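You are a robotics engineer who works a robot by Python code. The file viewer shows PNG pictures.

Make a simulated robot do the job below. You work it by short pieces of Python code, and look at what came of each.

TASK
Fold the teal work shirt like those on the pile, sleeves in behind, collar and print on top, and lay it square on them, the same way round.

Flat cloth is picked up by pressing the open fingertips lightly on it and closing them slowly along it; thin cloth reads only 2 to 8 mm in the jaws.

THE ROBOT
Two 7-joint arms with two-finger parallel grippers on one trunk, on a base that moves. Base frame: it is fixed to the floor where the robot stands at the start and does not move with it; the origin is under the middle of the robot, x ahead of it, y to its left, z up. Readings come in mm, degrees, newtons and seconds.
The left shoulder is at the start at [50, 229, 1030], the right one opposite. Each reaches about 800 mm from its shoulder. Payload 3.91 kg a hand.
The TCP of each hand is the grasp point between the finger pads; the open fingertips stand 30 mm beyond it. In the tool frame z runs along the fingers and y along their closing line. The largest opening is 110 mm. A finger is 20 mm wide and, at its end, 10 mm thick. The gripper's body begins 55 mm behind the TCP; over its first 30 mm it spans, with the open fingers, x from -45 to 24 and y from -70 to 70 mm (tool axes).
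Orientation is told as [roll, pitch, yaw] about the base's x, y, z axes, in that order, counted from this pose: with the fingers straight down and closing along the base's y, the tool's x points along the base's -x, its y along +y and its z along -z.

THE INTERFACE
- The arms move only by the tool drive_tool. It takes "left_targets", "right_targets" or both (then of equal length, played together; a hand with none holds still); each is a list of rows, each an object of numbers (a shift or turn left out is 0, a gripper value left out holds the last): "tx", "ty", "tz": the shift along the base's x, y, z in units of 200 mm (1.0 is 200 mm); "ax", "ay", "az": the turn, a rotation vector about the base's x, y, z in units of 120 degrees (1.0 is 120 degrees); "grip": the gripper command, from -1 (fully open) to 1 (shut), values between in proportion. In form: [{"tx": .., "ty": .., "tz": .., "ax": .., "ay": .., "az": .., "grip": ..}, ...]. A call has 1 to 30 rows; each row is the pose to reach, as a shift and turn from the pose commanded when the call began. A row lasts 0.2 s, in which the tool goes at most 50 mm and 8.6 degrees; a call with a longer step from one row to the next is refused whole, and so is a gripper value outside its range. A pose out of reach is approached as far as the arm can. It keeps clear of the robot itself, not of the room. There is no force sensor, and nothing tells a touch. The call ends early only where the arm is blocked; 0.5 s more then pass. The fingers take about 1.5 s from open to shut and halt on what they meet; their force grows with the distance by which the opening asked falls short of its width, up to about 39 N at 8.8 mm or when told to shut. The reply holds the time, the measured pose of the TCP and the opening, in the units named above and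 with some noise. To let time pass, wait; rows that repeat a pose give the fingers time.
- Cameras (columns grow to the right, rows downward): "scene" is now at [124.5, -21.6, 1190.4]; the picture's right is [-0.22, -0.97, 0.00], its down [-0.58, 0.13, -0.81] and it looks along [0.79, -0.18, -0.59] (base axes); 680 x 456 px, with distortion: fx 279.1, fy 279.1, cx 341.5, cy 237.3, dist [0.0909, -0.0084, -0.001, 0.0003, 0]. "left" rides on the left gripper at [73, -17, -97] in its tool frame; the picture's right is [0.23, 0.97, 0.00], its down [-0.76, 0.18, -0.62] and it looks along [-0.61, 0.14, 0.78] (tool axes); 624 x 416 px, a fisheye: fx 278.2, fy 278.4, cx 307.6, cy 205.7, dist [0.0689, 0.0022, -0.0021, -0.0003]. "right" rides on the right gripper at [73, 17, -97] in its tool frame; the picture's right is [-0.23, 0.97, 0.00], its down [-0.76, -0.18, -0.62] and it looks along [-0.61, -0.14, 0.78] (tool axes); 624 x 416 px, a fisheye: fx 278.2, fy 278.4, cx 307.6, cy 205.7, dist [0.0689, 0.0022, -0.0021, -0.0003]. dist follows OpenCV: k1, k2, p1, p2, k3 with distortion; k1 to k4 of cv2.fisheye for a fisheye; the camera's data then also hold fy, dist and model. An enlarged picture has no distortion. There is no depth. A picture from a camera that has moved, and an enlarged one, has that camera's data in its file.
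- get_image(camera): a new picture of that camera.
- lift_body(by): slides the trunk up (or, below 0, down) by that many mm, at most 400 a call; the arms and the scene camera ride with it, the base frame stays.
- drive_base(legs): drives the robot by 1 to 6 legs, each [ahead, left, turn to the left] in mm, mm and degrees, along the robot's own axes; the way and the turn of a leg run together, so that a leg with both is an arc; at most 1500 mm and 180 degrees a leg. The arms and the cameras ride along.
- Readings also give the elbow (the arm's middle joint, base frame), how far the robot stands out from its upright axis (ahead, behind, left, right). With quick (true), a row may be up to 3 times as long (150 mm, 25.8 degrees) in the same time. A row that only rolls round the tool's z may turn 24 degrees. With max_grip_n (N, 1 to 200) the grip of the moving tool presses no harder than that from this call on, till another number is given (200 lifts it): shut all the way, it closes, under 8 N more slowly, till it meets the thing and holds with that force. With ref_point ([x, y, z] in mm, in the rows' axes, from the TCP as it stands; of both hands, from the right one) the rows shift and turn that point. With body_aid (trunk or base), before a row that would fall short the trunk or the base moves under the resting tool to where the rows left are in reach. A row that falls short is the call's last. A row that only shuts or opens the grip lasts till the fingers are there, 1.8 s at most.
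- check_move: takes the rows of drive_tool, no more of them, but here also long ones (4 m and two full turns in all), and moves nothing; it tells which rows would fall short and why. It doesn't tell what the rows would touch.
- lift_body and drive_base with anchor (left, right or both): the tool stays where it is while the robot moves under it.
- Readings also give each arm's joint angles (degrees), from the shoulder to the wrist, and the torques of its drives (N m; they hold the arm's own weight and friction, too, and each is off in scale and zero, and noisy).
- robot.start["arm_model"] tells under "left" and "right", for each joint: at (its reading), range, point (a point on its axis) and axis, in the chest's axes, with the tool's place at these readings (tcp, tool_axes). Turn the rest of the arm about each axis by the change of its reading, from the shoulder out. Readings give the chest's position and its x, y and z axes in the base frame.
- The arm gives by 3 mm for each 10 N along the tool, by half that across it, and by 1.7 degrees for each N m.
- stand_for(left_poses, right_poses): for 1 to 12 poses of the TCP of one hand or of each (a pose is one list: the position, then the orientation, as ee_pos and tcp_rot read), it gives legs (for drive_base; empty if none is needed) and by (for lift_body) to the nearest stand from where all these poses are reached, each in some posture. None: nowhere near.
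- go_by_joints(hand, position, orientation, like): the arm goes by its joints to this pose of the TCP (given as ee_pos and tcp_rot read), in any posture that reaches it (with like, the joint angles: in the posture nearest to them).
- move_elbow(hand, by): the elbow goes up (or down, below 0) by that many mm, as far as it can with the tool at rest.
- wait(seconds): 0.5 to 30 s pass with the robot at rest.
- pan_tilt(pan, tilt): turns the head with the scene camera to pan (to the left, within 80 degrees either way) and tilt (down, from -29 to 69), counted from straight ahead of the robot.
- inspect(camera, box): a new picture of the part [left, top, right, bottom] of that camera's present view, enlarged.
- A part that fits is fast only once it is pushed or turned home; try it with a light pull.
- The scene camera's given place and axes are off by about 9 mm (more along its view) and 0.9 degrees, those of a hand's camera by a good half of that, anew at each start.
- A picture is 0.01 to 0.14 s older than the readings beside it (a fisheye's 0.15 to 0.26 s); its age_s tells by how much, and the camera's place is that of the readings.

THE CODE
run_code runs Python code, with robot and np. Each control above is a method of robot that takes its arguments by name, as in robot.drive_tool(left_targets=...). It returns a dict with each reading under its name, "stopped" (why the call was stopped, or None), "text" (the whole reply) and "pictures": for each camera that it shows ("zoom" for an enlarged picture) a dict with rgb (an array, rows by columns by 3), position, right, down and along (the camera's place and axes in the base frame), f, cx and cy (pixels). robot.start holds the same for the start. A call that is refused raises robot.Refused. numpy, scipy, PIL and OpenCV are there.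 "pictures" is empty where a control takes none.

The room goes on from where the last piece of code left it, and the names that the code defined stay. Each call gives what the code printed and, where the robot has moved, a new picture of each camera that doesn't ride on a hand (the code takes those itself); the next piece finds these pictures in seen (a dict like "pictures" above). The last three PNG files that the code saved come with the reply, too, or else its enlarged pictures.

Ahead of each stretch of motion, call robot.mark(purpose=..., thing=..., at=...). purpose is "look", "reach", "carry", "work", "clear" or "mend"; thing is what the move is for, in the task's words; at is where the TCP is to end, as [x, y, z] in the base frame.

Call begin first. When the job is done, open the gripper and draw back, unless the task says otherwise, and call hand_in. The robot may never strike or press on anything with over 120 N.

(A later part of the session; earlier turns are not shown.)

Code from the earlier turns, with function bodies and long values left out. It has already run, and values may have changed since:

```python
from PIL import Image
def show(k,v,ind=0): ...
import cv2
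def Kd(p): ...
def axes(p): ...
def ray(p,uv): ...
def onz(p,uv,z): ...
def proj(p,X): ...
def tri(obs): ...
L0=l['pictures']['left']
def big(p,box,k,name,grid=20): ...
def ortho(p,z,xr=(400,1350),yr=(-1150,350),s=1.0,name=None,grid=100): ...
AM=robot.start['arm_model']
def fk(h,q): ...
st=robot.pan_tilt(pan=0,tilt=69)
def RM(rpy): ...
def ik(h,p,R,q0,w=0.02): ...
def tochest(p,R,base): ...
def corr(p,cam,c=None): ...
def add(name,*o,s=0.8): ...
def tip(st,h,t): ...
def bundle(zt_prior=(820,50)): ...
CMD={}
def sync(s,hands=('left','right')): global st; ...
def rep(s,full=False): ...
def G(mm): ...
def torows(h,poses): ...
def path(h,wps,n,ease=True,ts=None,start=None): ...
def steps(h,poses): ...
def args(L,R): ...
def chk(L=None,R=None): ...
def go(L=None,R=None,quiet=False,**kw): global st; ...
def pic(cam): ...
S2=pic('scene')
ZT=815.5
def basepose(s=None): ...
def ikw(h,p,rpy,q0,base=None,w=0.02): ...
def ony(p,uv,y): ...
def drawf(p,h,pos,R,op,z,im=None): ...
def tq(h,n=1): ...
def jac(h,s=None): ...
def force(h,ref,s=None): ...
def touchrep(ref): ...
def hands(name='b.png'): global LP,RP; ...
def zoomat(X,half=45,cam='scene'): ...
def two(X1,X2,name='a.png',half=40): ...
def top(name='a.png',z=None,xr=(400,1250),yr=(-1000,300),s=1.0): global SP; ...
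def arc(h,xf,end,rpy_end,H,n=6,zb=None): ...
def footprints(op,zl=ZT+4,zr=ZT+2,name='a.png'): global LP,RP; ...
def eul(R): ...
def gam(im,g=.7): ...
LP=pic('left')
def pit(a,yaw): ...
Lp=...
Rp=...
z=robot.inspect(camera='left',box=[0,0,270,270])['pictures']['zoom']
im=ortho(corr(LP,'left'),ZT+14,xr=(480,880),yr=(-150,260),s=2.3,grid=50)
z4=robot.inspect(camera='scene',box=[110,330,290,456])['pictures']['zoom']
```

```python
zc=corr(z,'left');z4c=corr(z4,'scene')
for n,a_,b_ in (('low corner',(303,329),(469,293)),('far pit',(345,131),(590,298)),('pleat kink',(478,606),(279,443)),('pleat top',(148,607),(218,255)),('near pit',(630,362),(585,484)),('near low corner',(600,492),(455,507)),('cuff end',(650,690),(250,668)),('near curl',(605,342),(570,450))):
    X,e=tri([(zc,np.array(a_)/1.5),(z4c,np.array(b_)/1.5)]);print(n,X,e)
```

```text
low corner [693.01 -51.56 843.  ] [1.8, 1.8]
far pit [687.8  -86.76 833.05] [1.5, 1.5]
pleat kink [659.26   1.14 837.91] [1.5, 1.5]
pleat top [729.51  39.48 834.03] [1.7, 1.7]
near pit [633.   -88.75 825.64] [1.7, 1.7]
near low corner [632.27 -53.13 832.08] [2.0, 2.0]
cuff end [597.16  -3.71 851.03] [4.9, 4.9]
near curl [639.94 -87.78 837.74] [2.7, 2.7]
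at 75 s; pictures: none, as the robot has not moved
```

```python
def Rx(a): return RM([a,0,0])
def Rz(a): return RM([0,0,a])
def sim(h,seq,q0):
    q=np.array(q0,float)
    for lab,p,R,B in seq:
        q,e=ikw(h,p,R,q,B); el=Rz(B[2])@fk(h,q)[2][3]+[B[0],B[1],B[3]]
        print('  ',h,lab,q.round(0),'err',round(e,1),'elbow',el.round(0))
    return q
print('door handle',ony(corr(L0,'left'),[(585,340)],1000),'wall',onz(corr(S2,'scene'),[(129,294),(95,340)],0))
for B1,B2 in (((215,-400,8,1230),(230,230,-5,1230)),((230,-400,0,1230),(260,300,-15,1230))):
    print(B1,B2)
    for h,x,q0 in (('left',545,[60,45,-80,100,-110,80,50]),('right',755,[68,40,-85,80,-105,80,40])):
        sim(h,[('hem',[x,-385,850],Rz(180),B1),('up',[x,-330,1000],Rx(-15)@Rz(180),B1),('over',[x,190,950],Rx(-40)@Rz(180),B2),('regrasp',[x,265,845],Rx(-55)@Rz(180),B2),('lift',[x,130,1200],Rx(-10)@Rz(180),B2),('lift2',[x,250,1200],Rx(0)@Rz(180),B2)],q0)
```

```text
door handle [[ 830.74 1000.   1016.96]] wall [[1213.67 1011.05    0.  ]
 [ 937.08 1010.65    0.  ]]
(215, -400, 8, 1230) (230, 230, -5, 1230)
   left hem [  55.   11.  -89.   99. -125.   90.   80.] err 0.0 elbow [ 476.  -93. 1052.]
   left up [  62.   28.  -70.  121. -106.   92.   78.] err 0.0 elbow [ 464.   -3. 1101.]
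   left over [  41.   35.  -67.  126. -122.   64.   82.] err 0.0 elbow [ 492.  602. 1036.]
   left regrasp [ 19.  50. -62. 113. -97.  34.  36.] err 0.0 elbow [ 398.  671. 1032.]
   left lift [ 99.   6. -69. 103. -78.  99. 105.] err 0.0 elbow [ 605.  440. 1286.]
   left lift2 [100.  22. -67. 116. -70. 109. 104.] err 0.0 elbow [ 596.  528. 1286.]
   right hem [  67.   11.  -86.   60. -109.   78.   58.] err 0.0 elbow [ 583. -621. 1110.]
   right up [  83.   -4.  -86.   49. -106.  102.   60.] err 0.0 elbow [ 593. -534. 1193.]
   right over [  77.  -23. -101.   28. -118.  106.   46.] err 0.0 elbow [ 541.  113. 1164.]
   right regrasp [  60.  -23.  -90.   34. -149.  106.   52.] err 89.0 elbow [ 511.  116. 1090.]
   right lift [101.   7. -77.  61. -94. 115.  49.] err 0.0 elbow [ 560.  -47. 1295.]
   right lift2 [102.  -9. -74.  45. -92. 108.  51.] err 0.0 elbow [ 560.   41. 1297.]
(230, -400, 0, 1230) (260, 300, -15, 1230)
   left hem [  52.   20.  -87.  108. -127.   91.   87.] err 0.0 elbow [ 515.  -86. 1046.]
   left up [  59.   38.  -68.  131. -107.   91.   85.] err 0.0 elbow [ 502.    6. 1105.]
   left over [  38.   31.  -70.  129. -137.   68.   99.] err 0.0 elbow [ 575.  601. 1018.]
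   left regrasp [  26.   52.  -80.  120. -138.   21.   82.] err 0.0 elbow [ 519.  706. 1045.]
   left lift [ 99.   2. -69. 101. -81. 100. 117.] err 0.0 elbow [ 660.  422. 1286.]
   left lift2 [100.  17. -66. 117. -69. 108. 121.] err 0.0 elbow [ 673.  502. 1288.]
   right hem [  67.   -0.  -88.   51. -110.   78.   53.] err 0.0 elbow [ 566. -608. 1110.]
   right up [  83.  -18.  -87.   37. -107.  100.   54.] err 0.0 elbow [ 567. -515. 1196.]
   right over [  79.  -18. -104.   45. -116.  106.   49.] err 0.0 elbow [ 552.  104. 1170.]
   right regrasp [  56.  -23.  -90.   41. -156.  108.   48.] err 72.4 elbow [ 507.  141. 1074.]
   right lift [100.   6. -76.  64. -95. 115.  42.] err 0.0 elbow [ 540.  -24. 1291.]
   right lift2 [100.  -8. -71.  54. -92. 110.  49.] err 0.0 elbow [ 553.   51. 1290.]
at 75 s; pictures: none, as the robot has not moved
```

```python
def segs(h,q,B):
    t,Rt,Pj,A=fk(h,q);W=lambda p:Rz(B[2])@p+[B[0],B[1],B[3]]
    return [W(Pj[1]),W(Pj[3]),W(Pj[5]),W(t-Rt[:,2]*70)]
def gap(a,b):
    S=lambda s:np.vstack([np.linspace(s[i],s[i+1],12) for i in range(3)])
    return np.linalg.norm(S(a)[:,None]-S(b)[None],axis=2).min()
def margin(h,q):
    lo,hi=np.array(AM[h]['range']).T; m=np.minimum(q-lo,hi-q); m[3]=min(q[3]-25,144-q[3]); return m.min()
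for tilt in (45,55):
  for B in [(230,330,0,1230),(260,400,0,1230),(260,400,-10,1230),(290,430,-10,1230),(290,480,0,1230),(290,480,-15,1230),(320,430,-15,1230),(290,430,-10,1160)]:
    qL,eL=ikw('left',[548,262,842],Rx(-tilt)@Rz(180),[45,35,-70,115,-120,60,80],B)
    qR,eR=ikw('right',[752,262,842],Rx(-tilt)@Rz(180),[70,0,-90,55,-120,95,50],B)
    print(tilt,B,qL.round(0),round(eL),qR.round(0),round(eR),'marg',round(margin('left',qL)),round(margin('right',qR)),'gap',round(gap(segs('left',qL,B),segs('right',qR,B))),segs('left',qL,B)[1].round(0))
```

```text
45 (230, 330, 0, 1230) [  36.   27.  -78.  105. -123.   45.   67.] 0 [  63.  -23.  -97.   12. -133.   97.   44.] 1 marg 39 -13 gap 135 [ 452.  680. 1001.]
45 (260, 400, 0, 1230) [  34.   15.  -80.  101. -134.   48.   77.] 0 [  66.    3. -101.   56. -127.  106.   60.] 0 marg 30 9 gap 171 [484. 690. 980.]
45 (260, 400, -10, 1230) [  30.   23.  -75.  108. -141.   48.   84.] 0 [  65.  -14. -104.   36. -130.  101.   49.] 0 marg 23 9 gap 148 [514. 695. 979.]
45 (290, 430, -10, 1230) [  27.   18.  -77.  107. -148.   51.   89.] 0 [  66.   -3. -104.   57. -129.  105.   57.] 0 marg 16 10 gap 166 [532. 696. 964.]
45 (290, 480, 0, 1230) [  33.    1.  -83.   92. -142.   50.   83.] 0 [  66.   20. -102.   76. -128.  106.   64.] 0 marg 22 9 gap 179 [509. 694. 970.]
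45 (290, 480, -15, 1230) [  28.   12.  -76.  102. -152.   51.   93.] 0 [  67.   -2. -105.   56. -131.  102.   52.] 0 marg 12 13 gap 155 [551. 697. 960.]
45 (320, 430, -15, 1230) [  21.   20.  -75.  113. -158.   53.   94.] 0 [  65.   -6. -105.   60. -130.  106.   59.] 0 marg 6 9 gap 169 [558. 696. 954.]
45 (290, 430, -10, 1160) [  33.   17.  -75.  117. -146.   61.   95.] 0 [  73.    1. -100.   68. -125.  113.   59.] 0 marg 18 2 gap 168 [559. 690. 911.]
55 (230, 330, 0, 1230) [  32.   29.  -76.  103. -112.   35.   53.] 0 [  60.  -23.  -91.   14. -149.  102.   45.] 18 marg 41 -11 gap 139 [434. 692. 995.]
55 (260, 400, 0, 1230) [  31.   18.  -79.  100. -127.   36.   67.] 0 [  64.   -4. -106.   46. -130.  110.   58.] 0 marg 37 5 gap 167 [469. 707. 975.]
55 (260, 400, -10, 1230) [  26.   26.  -74.  107. -137.   35.   76.] 0 [  57.  -23.  -92.   20. -154.  103.   42.] 3 marg 27 -5 gap 133 [496. 713. 974.]
55 (290, 430, -10, 1230) [  22.   20.  -74.  106. -146.   38.   81.] 0 [  64.   -9. -109.   47. -132.  109.   55.] 0 marg 18 6 gap 162 [509. 716. 957.]
55 (290, 480, 0, 1230) [  28.    4.  -81.   92. -139.   38.   75.] 0 [  66.   14. -107.   69. -130.  112.   64.] 0 marg 25 3 gap 179 [491. 713. 958.]
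55 (290, 480, -15, 1230) [  21.   15.  -72.  102. -152.   39.   86.] 0 [  65.   -9. -110.   47. -134.  105.   52.] 0 marg 12 10 gap 153 [525. 717. 948.]
55 (320, 430, -15, 1230) [  14.   23.  -71.  112. -156.   39.   86.] 0 [  63.  -12. -110.   51. -133.  110.   57.] 0 marg 8 5 gap 166 [528. 718. 947.]
55 (290, 430, -10, 1160) [  27.   21.  -72.  117. -146.   48.   89.] 0 [  74.   -5. -109.   61. -123.  115.   59.] 0 marg 18 0 gap 169 [532. 713. 898.]
at 75 s; pictures: none, as the robot has not moved
```

```python
robot.mark(purpose='reach',thing='teal work shirt, back panel below the collar',at=[678,118,872])
Lp=path('left',[([660,95,915],pit(4,94),G(30)),([678,118,872],[0,0,90],None)],10)
chk(Lp);go(Lp);ref=st
footprints(30)
im=ortho(corr(LP,'left'),ZT+6,xr=(480,880),yr=(-50,300),s=2.3,grid=50);Image.fromarray(gam(im)).save('b.png')
```

```text
[(np.float64(28.6), np.float64(4.5))] every row is in reach
t 77.0 stopped None base [318.5, -238.1, -12.9] chest [318.1, -234.0, 1230.6] out [440.0, 300.0, 600.0, 500.0]
  left [677.7, 118.0, 872.5] [0.0, 0.2, 90.0] open 30.4 q [62.8, 93.4, -99.6, 119.9, -108.7, 57.7, -45.5] elb [486.0, 280.9, 1226.9]
  right [647.2, -475.4, 935.8] [0.2, -0.3, -89.9] open 40.2 q [67.9, 46.5, -85.2, 118.5, -109.0, 87.5, -31.1] elb [475.8, -721.2, 1145.9]
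at 77 s; pictures: scene, a.png, b.png
```

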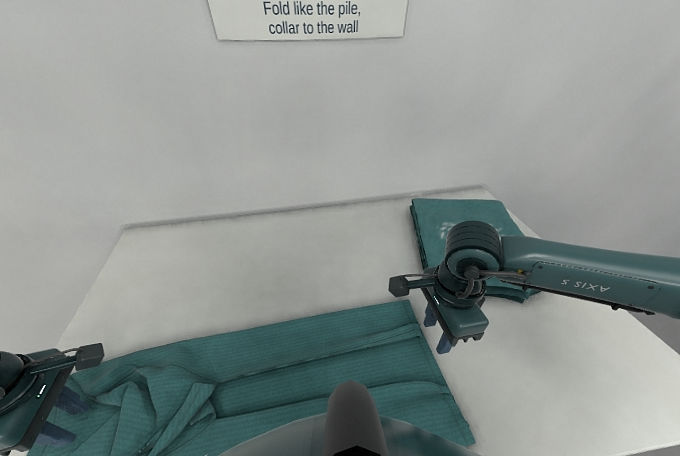

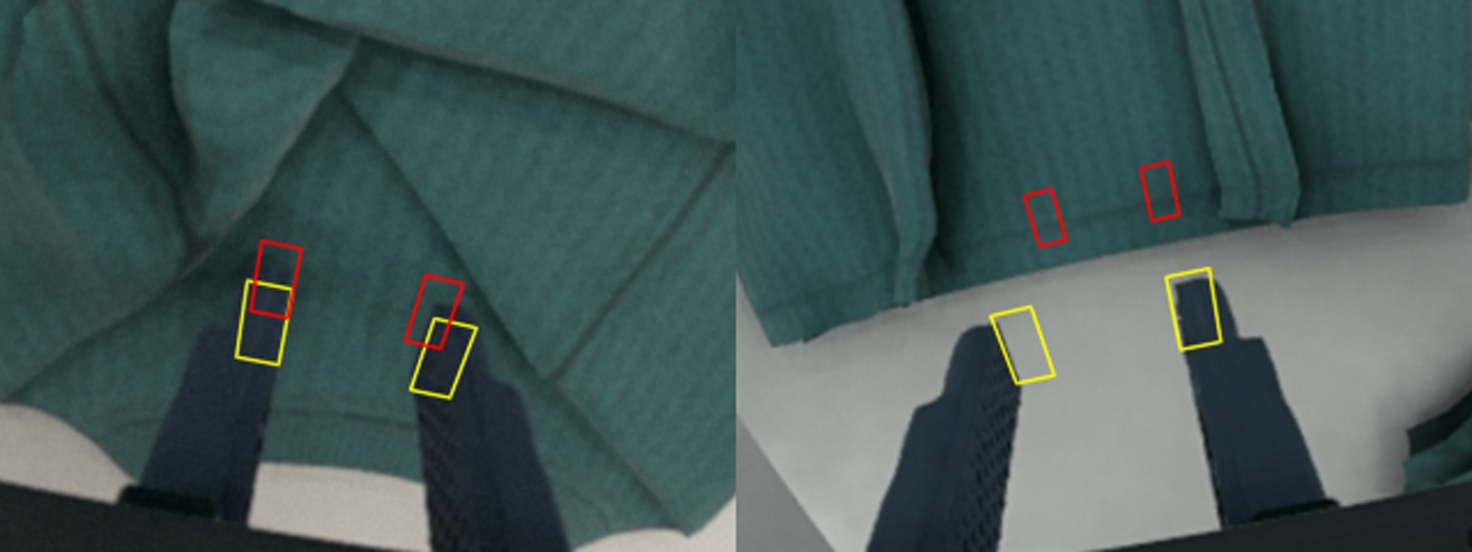

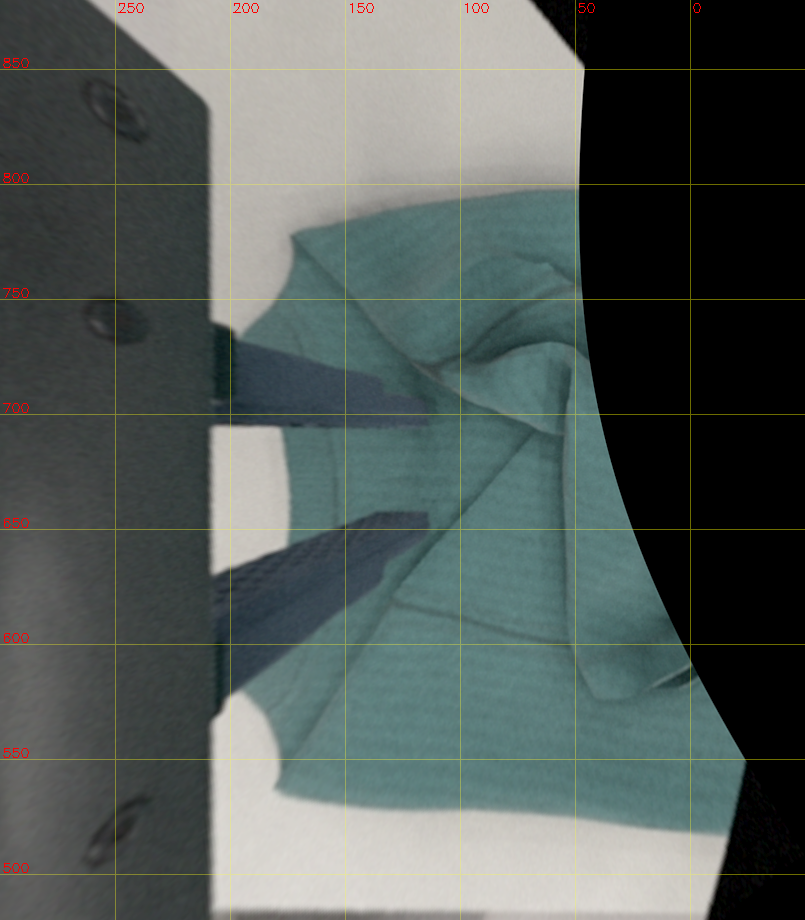

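```python
robot.mark(purpose='work',thing='teal work shirt, slide the collar end over the table edge',at=[678,215,850])
Lp=path('left',[([678,117,849],None,None)],4)
L2p=path('left',[([678,215,849],None,None)],10,start=Lp[-1])
chk(Lp+L2p);go(Lp,quiet=True);touchrep(ref)
```

```text
[(np.float64(12.0), np.float64(0.0))] every row is in reach
left cmd [678. 117. 849.] meas [678.2, 117.1, 851.2] [-0.1, 0.2, 90.1] open 30.4 F (array([-0.7,  1.1,  7.6]), np.float64(6.4)) [2.13, 3.85, 5.33, 0.8, -0.01, -0.31, -0.4]
right cmd [ 648. -475.  935.] meas [646.9, -475.5, 935.9] [0.2, -0.3, -89.9] open 40.2 F (array([-0.3, -0.3,  0.9]), np.float64(0.6)) [14.06, 1.14, 4.27, 2.05, 0.04, -0.16, 0.0]
at 78 s; pictures: scene
```

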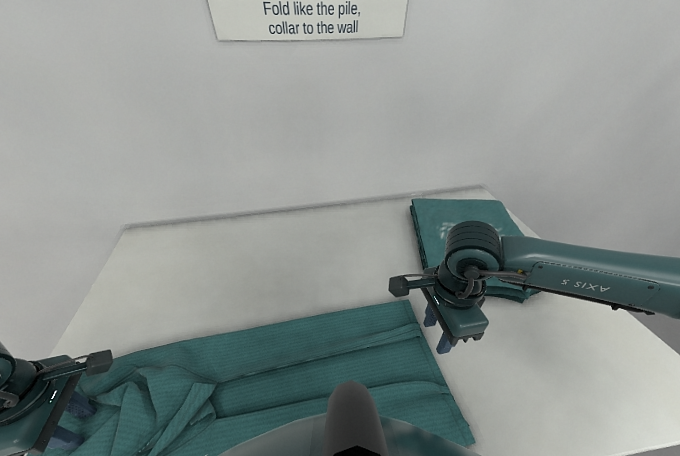

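```python
go(L2p,quiet=True);touchrep(ref);rep(st)
top(xr=(450,1000),yr=(-650,300),s=1.4,name='a.png');hands('c.png')
im=ortho(corr(LP,'left'),ZT+6,xr=(480,880),yr=(50,400),s=2.0,grid=50);Image.fromarray(gam(im)).save('b.png')
```

```text
left cmd [678. 215. 849.] meas [679.1, 213.5, 851.3] [-0.1, 0.3, 89.9] open 30.4 F (array([ 0.4, -2.5,  6.5]), np.float64(6.9)) [0.83, 5.56, 5.65, -0.72, -0.21, 0.18, -0.44]
right cmd [ 648. -475.  935.] meas [647.1, -475.2, 935.8] [0.2, -0.3, -89.9] open 40.2 F (array([-0.1,  0.1, -1.1]), np.float64(-1.2)) [14.74, 1.22, 4.67, 2.12, 0.04, -0.05, 0.01]
t 80.5 stopped None base [318.5, -238.1, -12.9] chest [318.0, -234.4, 1230.3] out [440.0, 300.0, 590.0, 500.0]
  left [679.1, 213.5, 851.3] [-0.1, 0.3, 89.9] open 30.4 q [65.6, 98.3, -106.5, 105.8, -98.6, 49.9, -67.3] elb [461.2, 286.1, 1235.9]
  right [647.1, -475.2, 935.8] [0.2, -0.3, -89.9] open 40.2 q [67.9, 46.4, -85.1, 118.5, -109.0, 87.6, -31.0] elb [475.8, -720.9, 1146.0]
at 81 s; pictures: scene, a.png, c.png, b.png
```

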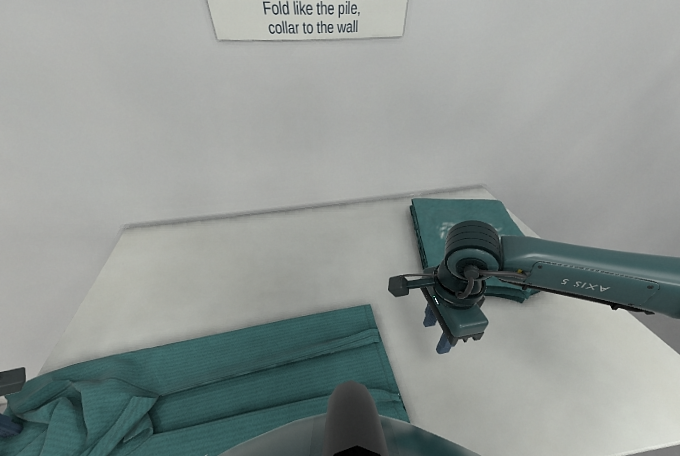

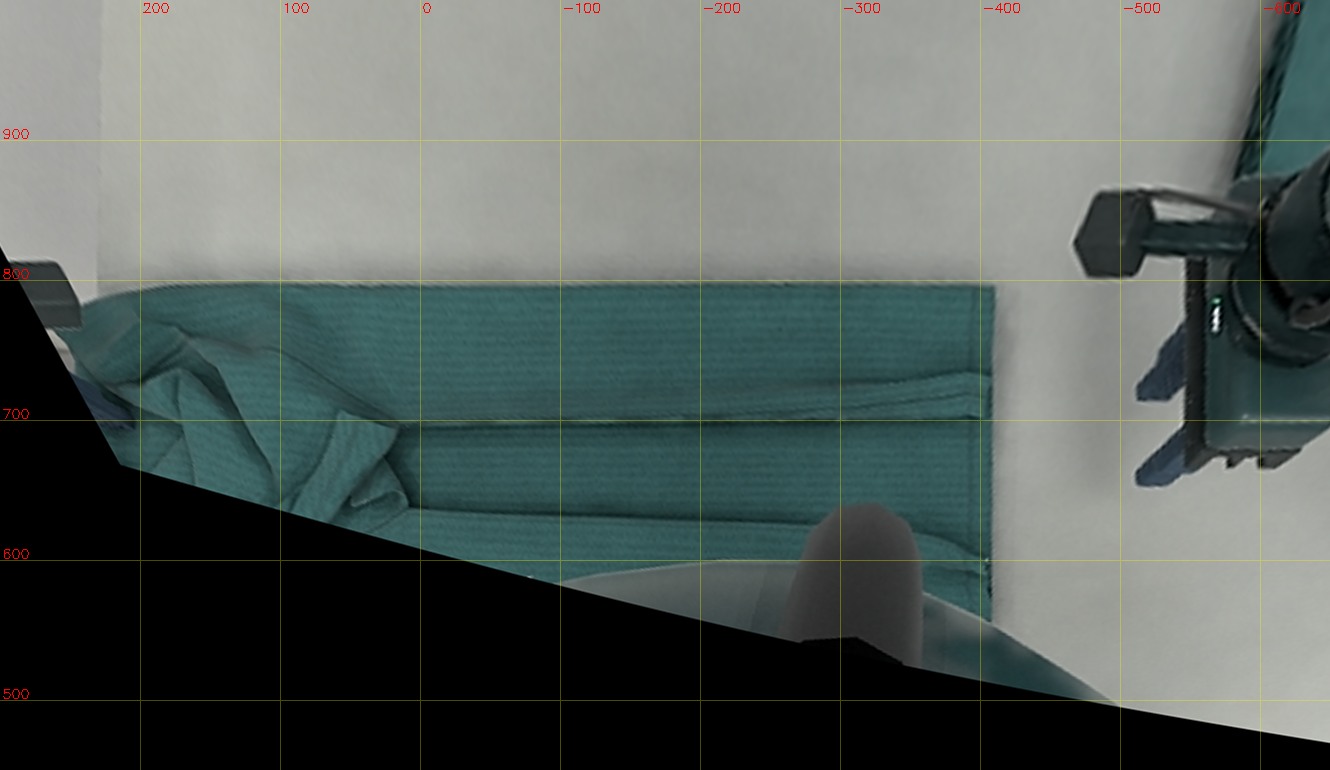

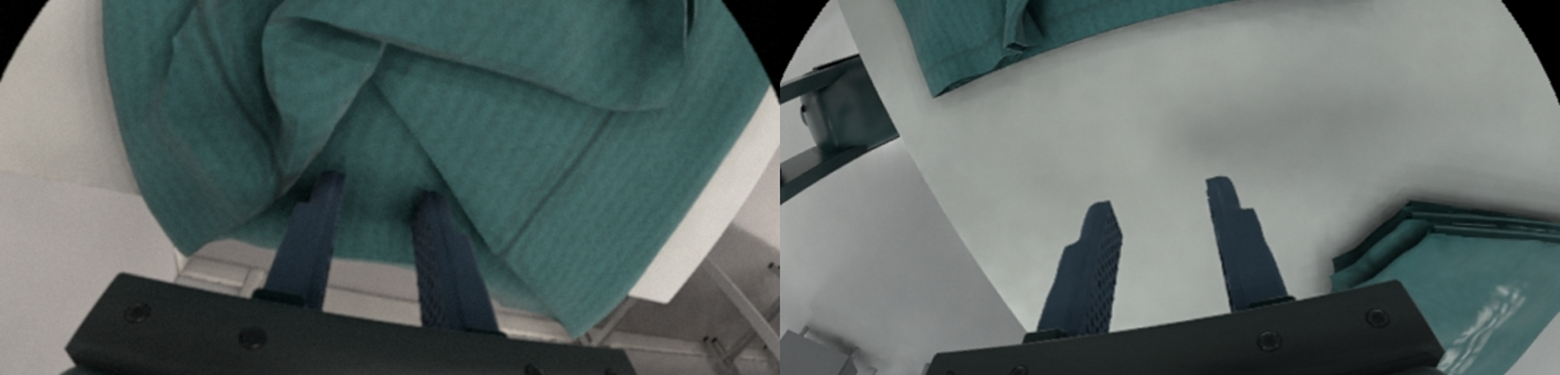

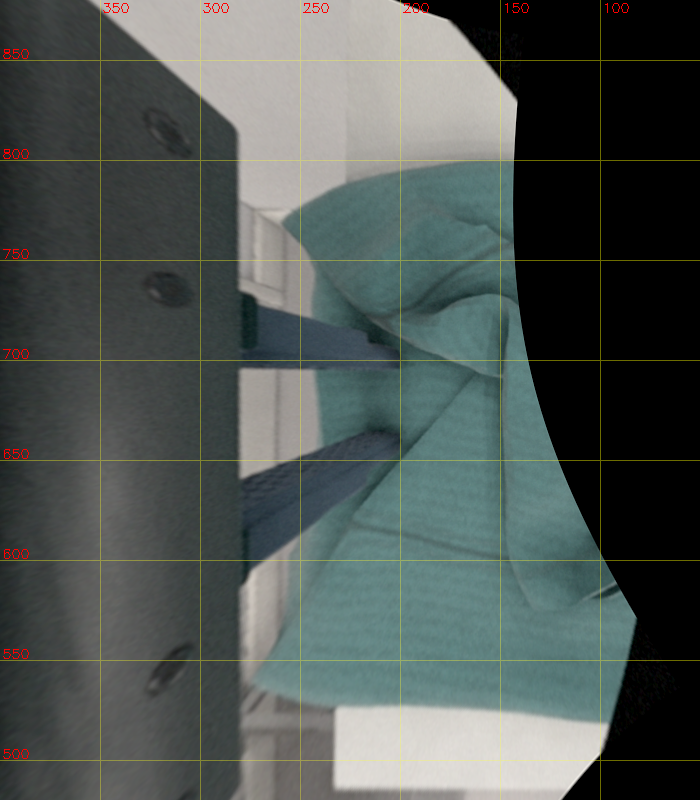

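```python
def carry(p,R,Bfrom,Bto):
    pp,RR=tochest(p,R,Bfrom); return Rz(Bto[2])@pp+[Bto[0],Bto[1],Bto[3]],Rz(Bto[2])@RR
def leg(Bto,B0=None):
    B0=B0 or basepose(); dth=Bto[2]-B0[2]; d=Rz(-B0[2])[:2,:2]@(np.array(Bto[:2])-B0[:2]); a=np.radians(dth)
    M=np.eye(2) if abs(a)<1e-4 else np.array([[np.sin(a),np.cos(a)-1],[1-np.cos(a),np.sin(a)]])/a
    v=np.linalg.solve(M,d); return [round(float(v[0]),1),round(float(v[1]),1),round(float(dth),1)]
B1=(205,-400,8,1230);B0=basepose()
pL,RL=carry([548,-392,930],Rz(180),B1,B0);pR,RR=carry([760,-392,930],Rz(180),B1,B0);print(pL,eul(RL),pR,eul(RR),leg(B1))
Lp=path('left',[([677,210,885],None,None),([665,120,945],[0,0,100],G(36)),([640,-200,945],[0,0,140],None),(pL,RL,None)],22)
Rp=path('right',[([740,-455,940],[0,0,-145],G(36)),(pR,RR,None)],17);Rp+=[Rp[-1]]*5
chk(Lp,Rp)
```

```text
[ 641.53 -348.61  930.3 ] [  0.     0.   159.22] [ 839.74 -423.82  930.3 ] [  0.     0.   159.22] [-106.6, -171.1, 20.8]
[(np.float64(34.6), np.float64(3.9)), (np.float64(14.1), np.float64(7.3))] every row is in reach
at 81 s; pictures: scene
```

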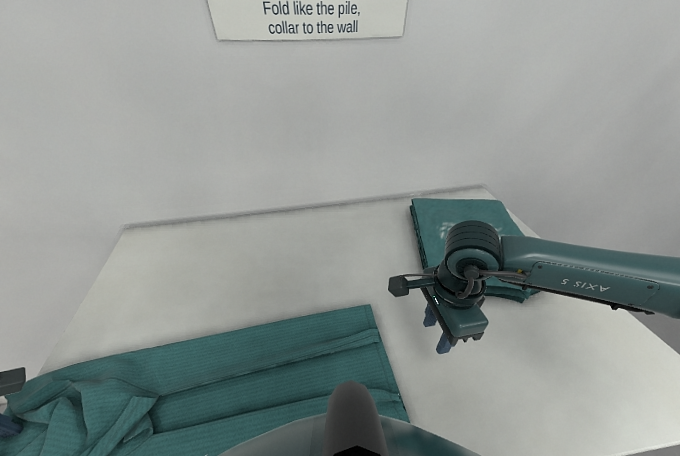

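```python
robot.mark(purpose='reach',thing='teal work shirt, hem corners for the half fold',at=[548,-392,930])
go(Lp,Rp)
s=robot.drive_base(legs=[leg(B1)]);sync(s);rep(s)
top(xr=(450,1000),yr=(-650,350),s=1.4,name='a.png');hands('c.png')
A=ortho(corr(LP,'left'),ZT+7,xr=(450,850),yr=(-520,-250),s=2.0,grid=50);B=ortho(corr(RP,'right'),ZT+7,xr=(450,850),yr=(-520,-250),s=2.0,grid=50)
Image.fromarray(gam(np.hstack([A,B]))).save('b.png')
```

```text
t 85.5 stopped None base [318.5, -238.1, -12.9] chest [318.3, -233.9, 1230.3] out [650.0, 300.0, 310.0, 360.0]
  left [641.5, -348.8, 930.5] [0.2, 0.0, 159.4] open 36.4 q [68.1, 9.5, -88.9, 103.0, -111.7, 92.2, 85.0] elb [704.0, -54.0, 1115.1]
  right [838.9, -423.7, 931.5] [0.1, 0.0, 159.3] open 36.2 q [69.1, 13.5, -74.3, 65.1, -112.8, 90.6, 56.6] elb [585.1, -583.9, 1125.9]
t 87.7 stopped None base [206.2, -398.7, 8.1] chest [207.2, -399.4, 1230.4] out [650.0, 300.0, 310.0, 360.0]
  left [549.8, -392.0, 930.3] [0.2, 0.1, -180.0] open 36.4 q [68.1, 9.6, -88.9, 103.2, -111.7, 92.1, 85.0] elb [504.0, -94.2, 1115.9]
  right [761.6, -392.4, 931.1] [0.1, 0.0, -180.0] open 36.2 q [69.1, 13.5, -74.3, 65.1, -112.8, 90.6, 56.6] elb [581.1, -633.0, 1126.0]
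at 88 s; pictures: scene, a.png, c.png, b.png
```

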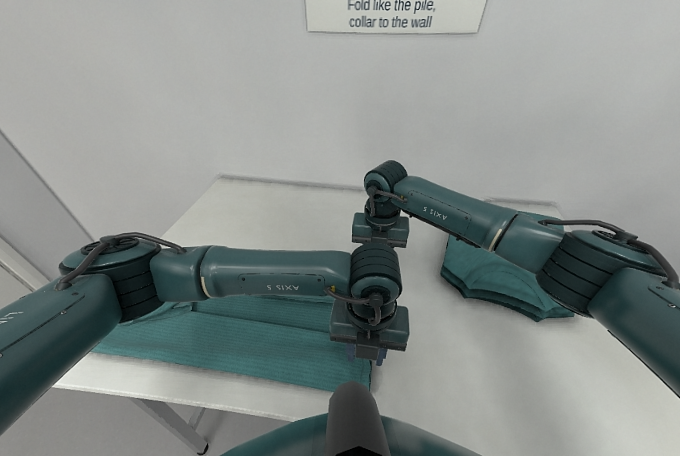

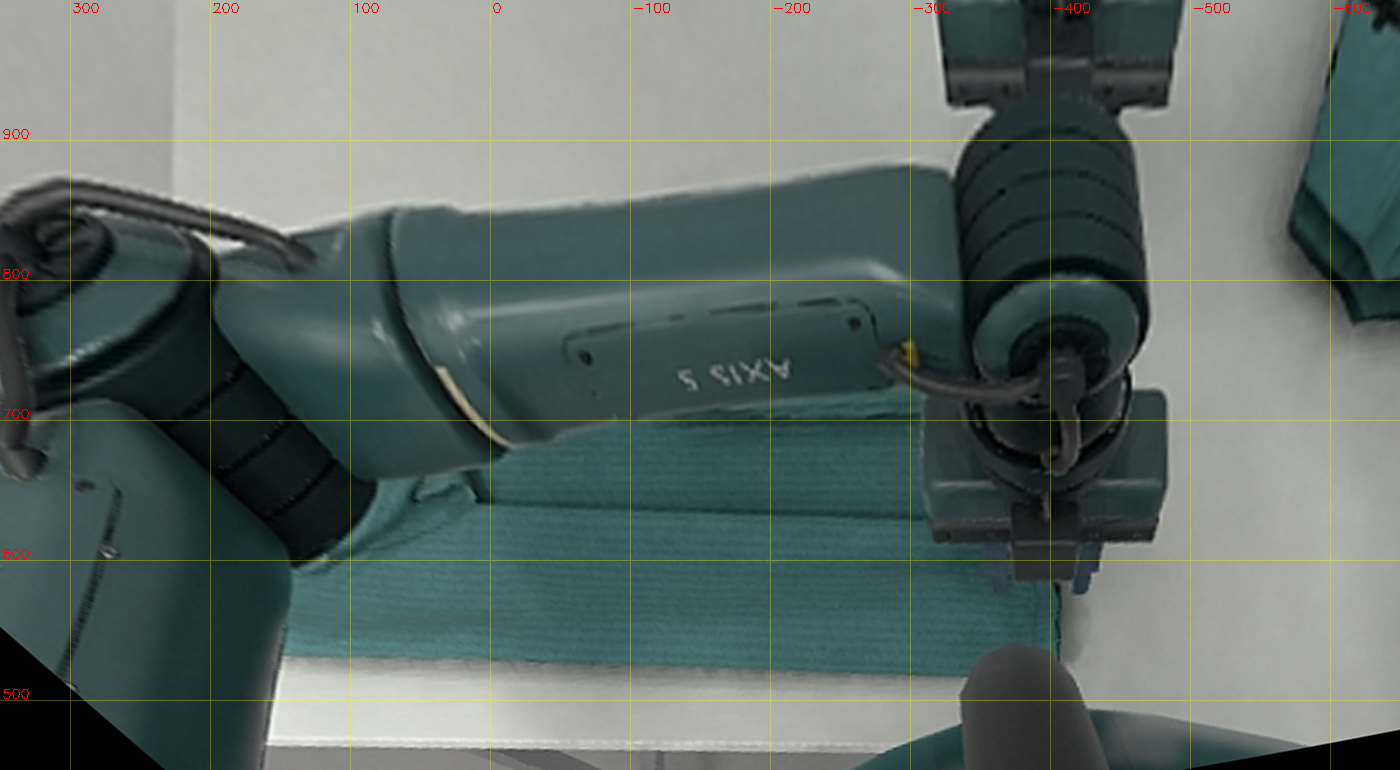

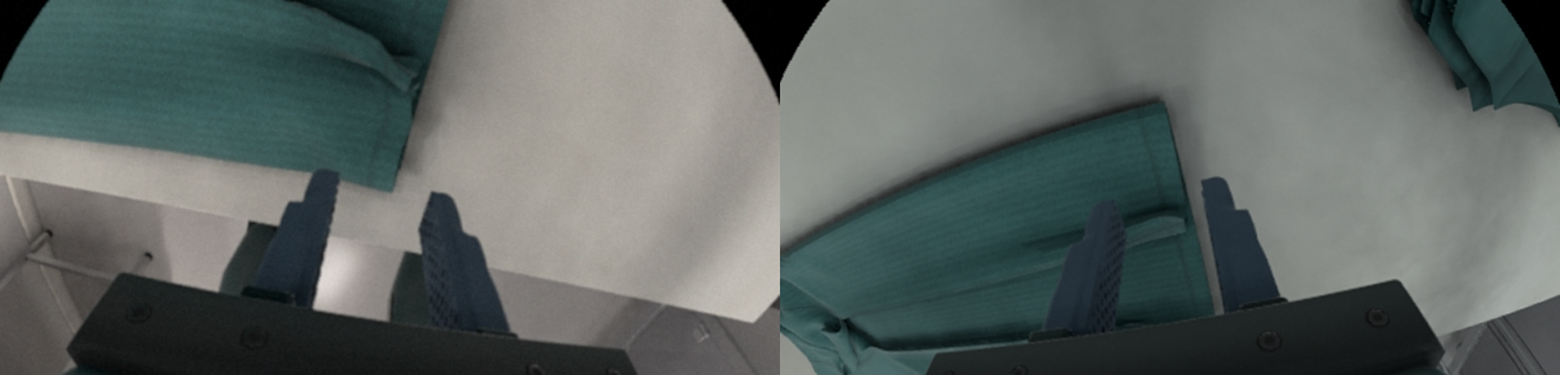

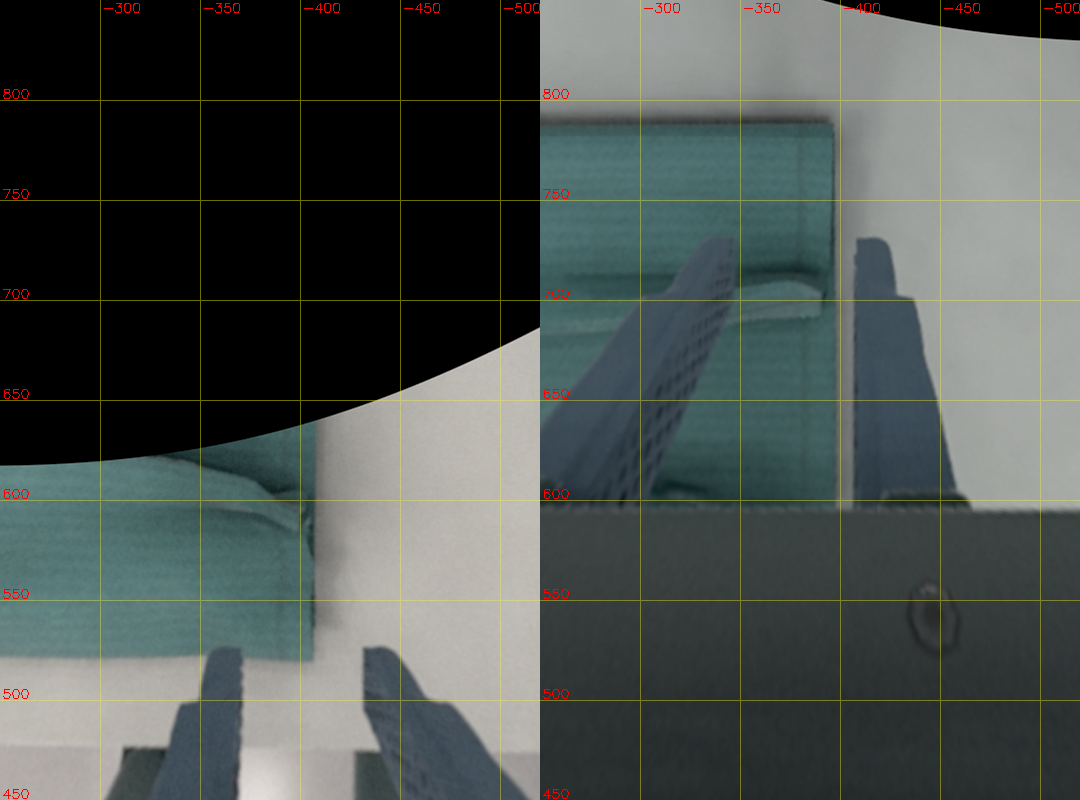

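```python
robot.mark(purpose='reach',thing='teal work shirt, hem corners for the half fold',at=[548,-380,852])
go(path('left',[([548,-380,872],Rz(180),G(42))],6),path('right',[([760,-374,869],Rz(180),G(42))],6));ref=st
footprints(42,ZT+7,ZT+4)
```

```text
t 89.9 stopped None base [206.0, -399.0, 8.1] chest [206.7, -399.8, 1230.4] out [650.0, 300.0, 320.0, 320.0]
  left [547.7, -379.7, 872.1] [0.2, 0.1, 179.9] open 41.9 q [63.3, 11.7, -93.5, 100.2, -117.5, 86.1, 82.2] elb [489.7, -84.9, 1090.9]
  right [759.0, -374.1, 869.0] [0.1, -0.2, -179.9] open 42.2 q [64.9, 8.0, -77.0, 55.4, -115.5, 83.4, 54.0] elb [571.0, -604.1, 1103.2]
at 90 s; pictures: scene, a.png
```

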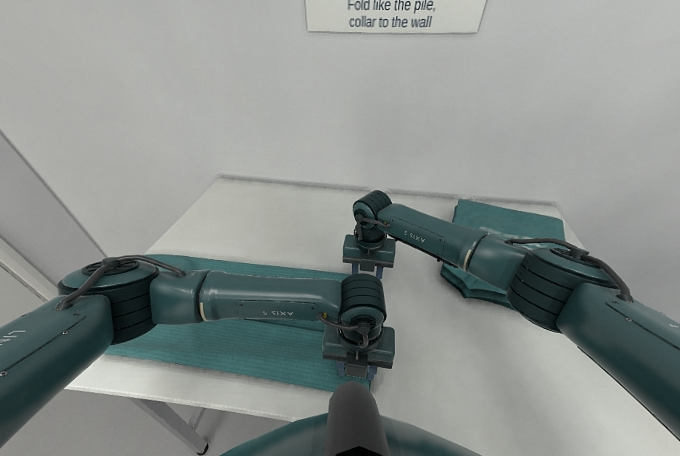

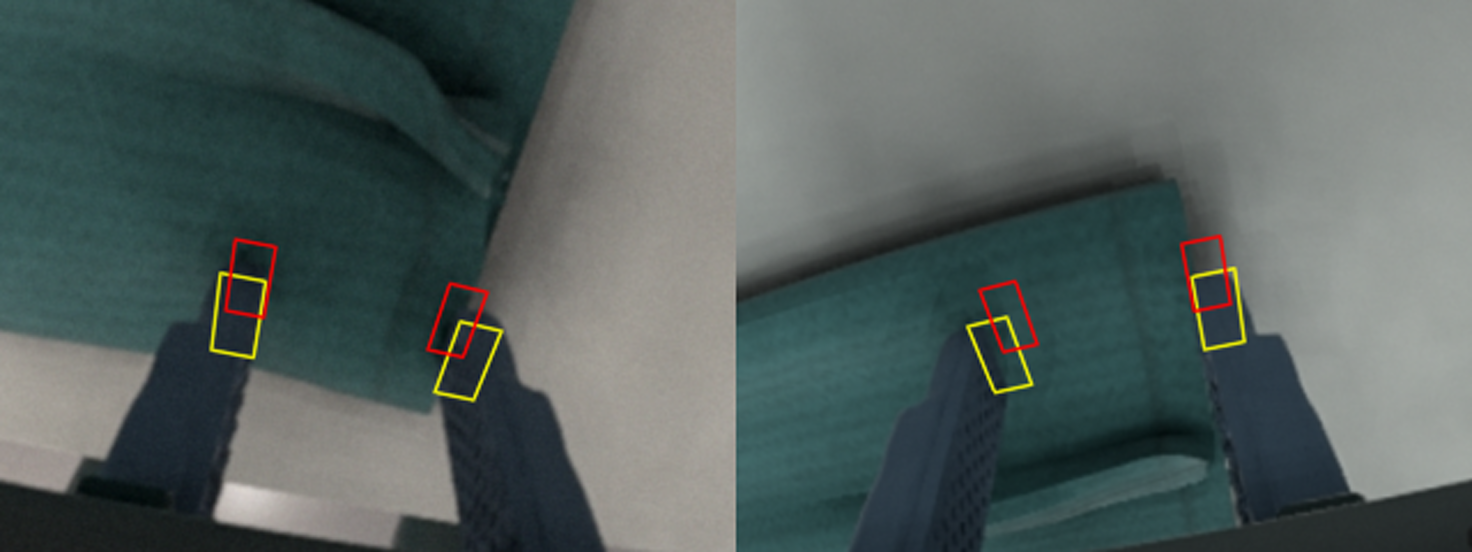

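```python
go(path('left',[([548,-380,850],None,None)],4),path('right',[([760,-373,846.5],None,None)],4),quiet=True);touchrep(ref);footprints(42,ZT+7,ZT+4)
```

```text
left cmd [ 548. -380.  850.] meas [547.7, -380.5, 854.3] [0.2, 0.3, 179.9] open 41.8 F (array([-0.5,  1.7,  9.1]), np.float64(7.8)) [8.0, -1.15, 5.47, 1.65, -0.04, -0.38, -0.41]
right cmd [ 760.  -373.   846.5] meas [759.4, -373.1, 850.5] [0.1, 0.0, -180.0] open 42.2 F (array([-0.4, -2.2,  8.7]), np.float64(7.5)) [16.63, -2.15, 2.11, 1.97, 0.17, -0.44, 0.03]
at 91 s; pictures: scene, a.png
```

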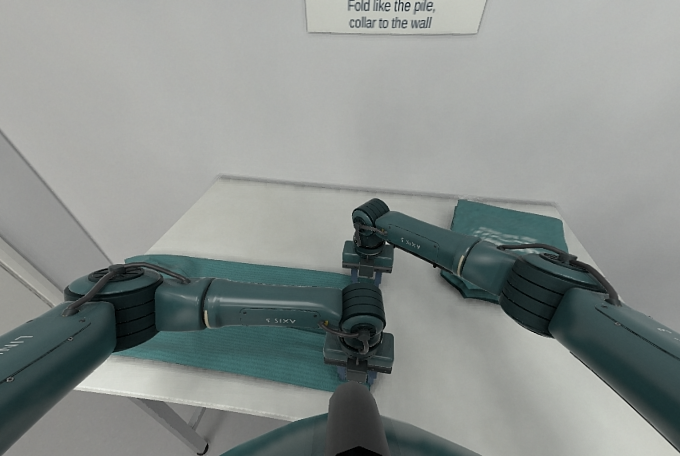

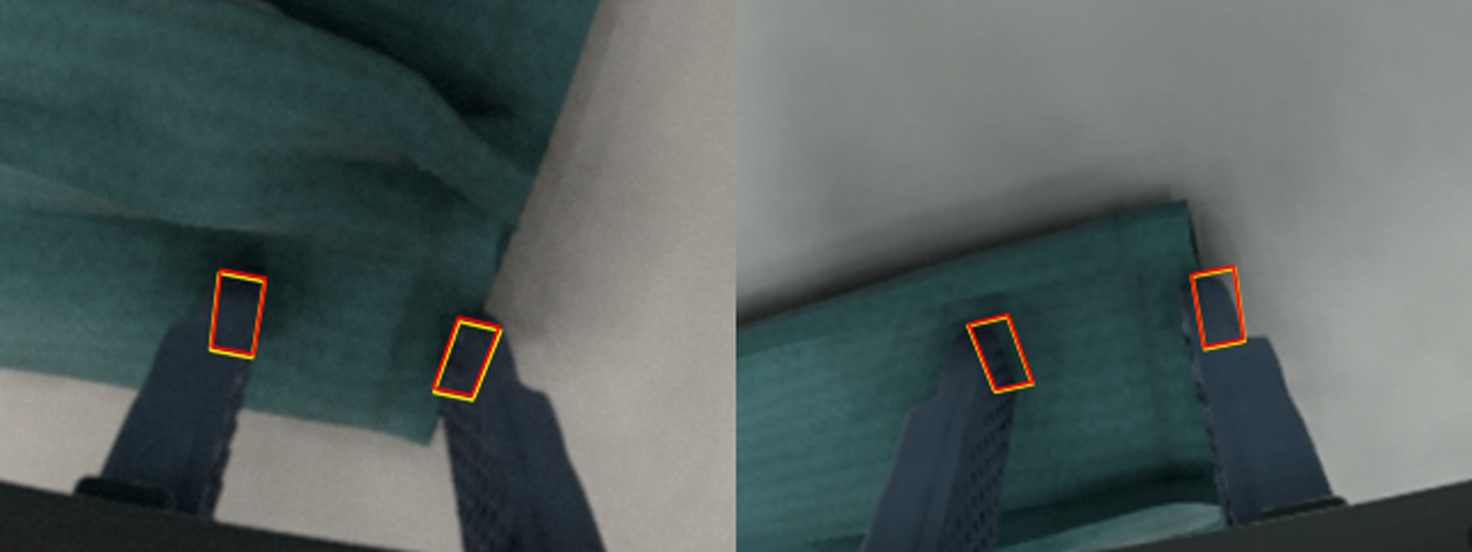

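```python
Lp=path('left',[(CMD['left'][0]+[0,18,1],None,1.0)],10,ease=False);Rp=path('right',[(CMD['right'][0]+[0,18,1],None,1.0)],10,ease=False)
go(Lp,Rp,quiet=True);touchrep(ref);hands()
```

```text
left cmd [ 548. -362.  851.] meas [547.5, -363.4, 855.4] [0.6, 0.1, 179.8] open 8.2 F (array([ 0.2, -2.3,  8.8]), np.float64(10.3)) [7.91, 0.84, 4.95, 1.06, 0.0, 0.47, -0.47]
right cmd [ 760.  -355.   847.5] meas [759.1, -355.6, 851.1] [0.0, 0.3, -180.0] open 8.3 F (array([-0.5, -2.2,  6.9]), np.float64(5.6)) [17.63, -2.03, 2.43, 2.33, 0.2, -0.46, 0.09]
at 94 s; pictures: scene, b.png
```

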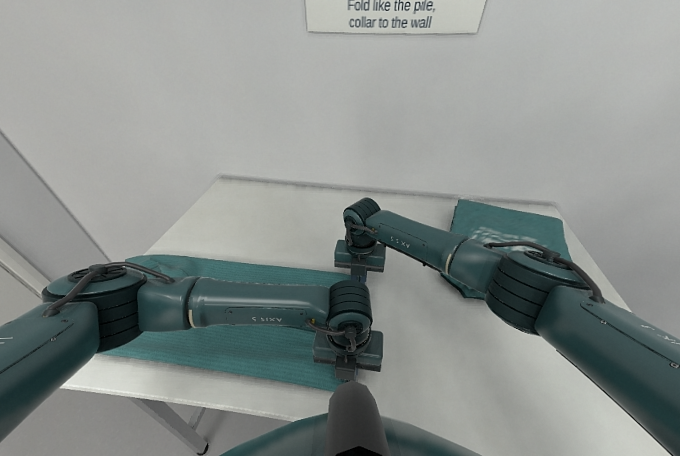

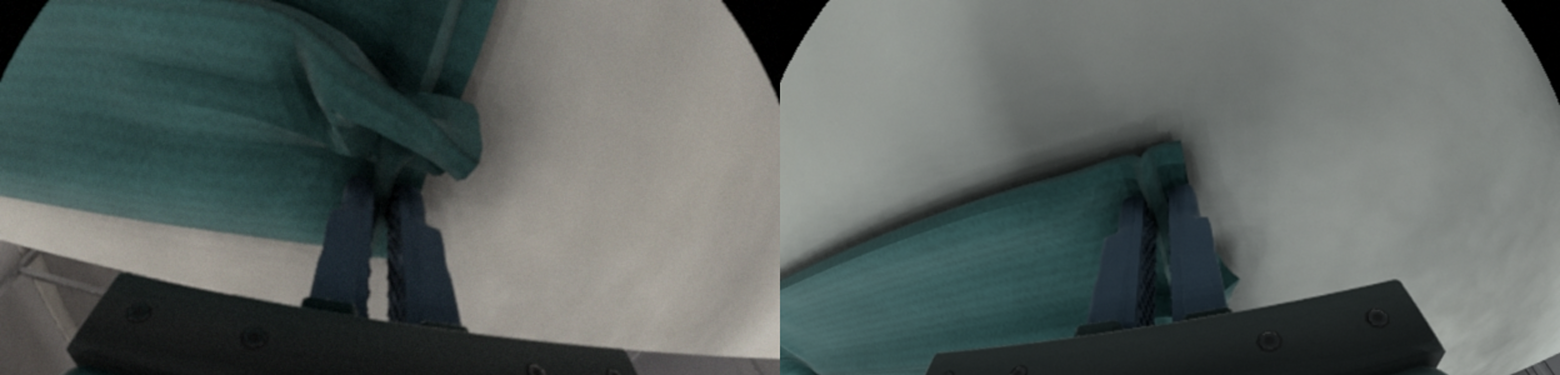

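```python
B2=(275,430,-8,1230)
for h,x,q0 in (('left',550,st['left_joint angles']),('right',762,st['right_joint angles'])):
    sim(h,[('up',[x,-255,1008],Rx(-18)@Rz(180),basepose()),('rode',[x,168,1008],Rx(-18)@Rz(180),(207,23,8,1230)),('mid',[x,168,1008],Rx(-18)@Rz(180),(240,230,0,1230)),('anch',[x,168,1008],Rx(-18)@Rz(180),B2),('lay',[x,262,865],Rx(-45)@Rz(180),B2)],q0)
robot.mark(purpose='work',thing='teal work shirt, fold the hem up to the shoulders',at=[550,262,865])
Lp=path('left',[([548,-345,895],Rx(-3)@Rz(180),None),([549,-255,1012],Rx(-18)@Rz(180),None)],12)
Rp=path('right',[([761,-338,891],Rx(-3)@Rz(180),None),([762,-248,1008],Rx(-18)@Rz(180),None)],12)
chk(Lp,Rp);go(Lp,Rp);hands()
```

```text
left up [ 69.  45. -75. 122. -95.  81.  66.] err 0.0 elbow [ 412.   68. 1152.]
   left rode [ 69.  45. -75. 122. -95.  81.  66.] err 0.0 elbow [ 412.  491. 1152.]
   left mid [  70.   15.  -80.  117. -108.   85.   99.] err 0.0 elbow [ 577.  520. 1128.]
   left anch [  72.  -15.  -83.   88. -114.   84.  107.] err 0.0 elbow [ 621.  515. 1139.]
   left lay [  45.   18.  -90.  107. -143.   45.  101.] err 0.0 elbow [ 578.  695. 1017.]
   right up [  86.  -23.  -90.   21. -105.   97.   51.] err 23.8 elbow [ 542. -443. 1209.]
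   right rode [  86.  -23.  -90.   21. -104.   97.   51.] err 23.2 elbow [ 543.  -20. 1209.]
   right mid [  85.    9.  -91.   69. -103.  103.   60.] err 0.0 elbow [ 599.  -25. 1205.]
   right anch [  86.   31.  -92.   86. -105.   99.   47.] err 0.0 elbow [ 547.   18. 1212.]
   right lay [  72.   -3. -109.   55. -120.  103.   57.] err 0.0 elbow [ 586.  189. 1128.]
[(np.float64(19.6), np.float64(1.9)), (np.float64(19.6), np.float64(1.9))] right hand would fall short: row 9, 10, 11, 12 (row 9: joint 2 at its end (1 is at the shoulder); short by 7.0 mm and 1.0 degrees; no clear posture reaches the last pose from here; it does with the base 100.0 mm ahead and 0.0 to the left; it does with the tool turned by [21.0, -20.0, 7.0] degrees about the base axes; with body_aid the robot looks for a place from which the rows are in reach)
t 95.9 stopped None base [206.0, -399.0, 8.1] chest [207.0, -399.8, 1230.4] out [670.0, 300.0, 470.0, 300.0]
  left [548.5, -285.2, 983.6] [14.0, 0.0, 179.9] open 7.0 q [68.5, 37.6, -78.9, 120.4, -101.5, 83.2, 72.2] elb [438.9, 40.0, 1140.1]
  right [760.7, -282.7, 975.3] [13.0, 0.2, -179.8] open 8.2 q [80.7, -22.9, -79.7, 16.1, -114.8, 94.9, 46.5] elb [541.1, -444.1, 1189.0]
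at 96 s; pictures: scene, b.png
```

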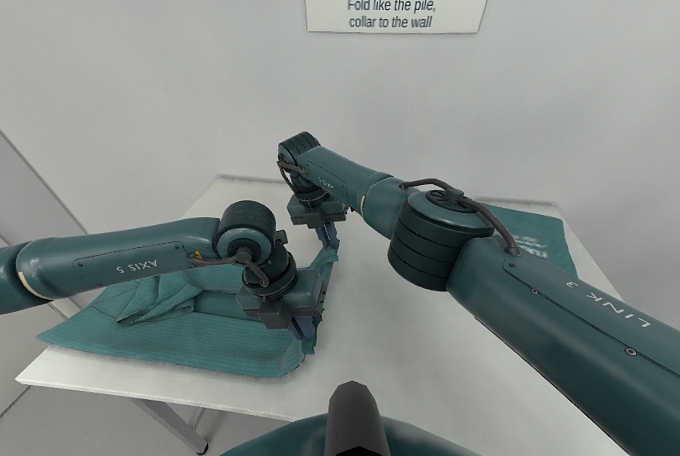

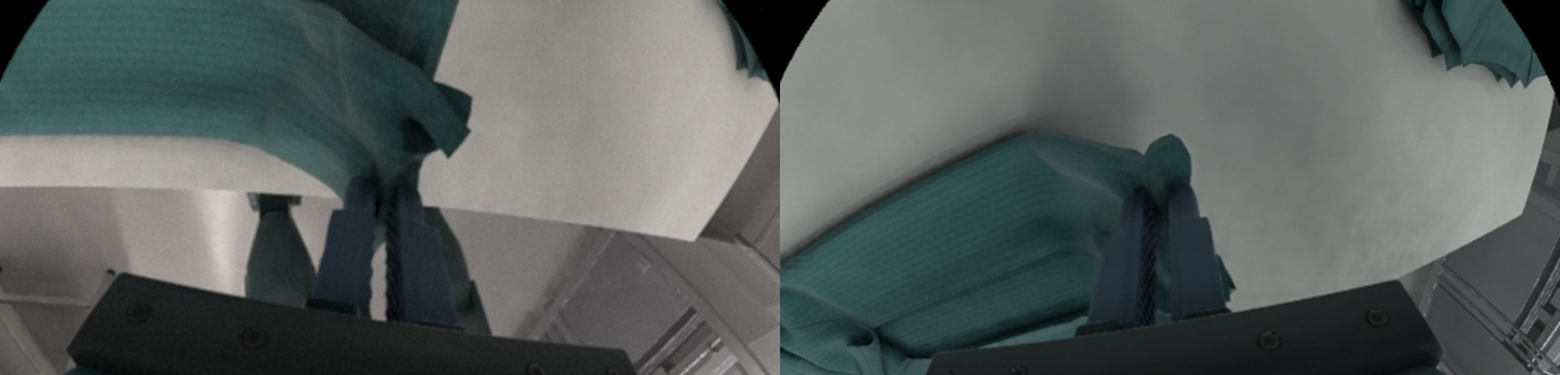

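```python
sync(st);B0=basepose()
s=robot.drive_base(legs=[leg((B0[0]+2,B0[1]+435,B0[2]))]);sync(s);rep(s)
top(xr=(450,1000),yr=(-450,350),s=1.4,name='a.png');hands()
```

```text
t 101.0 stopped None base [207.3, 39.9, 8.4] chest [207.0, 42.0, 1230.4] out [670.0, 300.0, 470.0, 300.0]
  left [547.9, 158.0, 983.3] [13.9, -0.1, -179.9] open 6.8 q [68.5, 37.6, -78.9, 120.4, -101.5, 83.2, 72.2] elb [437.9, 481.9, 1139.9]
  right [760.7, 160.7, 975.0] [13.1, 0.3, -179.6] open 7.1 q [80.7, -22.8, -79.7, 16.1, -114.8, 94.9, 46.5] elb [540.9, -2.1, 1188.9]
at 101 s; pictures: scene, a.png, b.png
```

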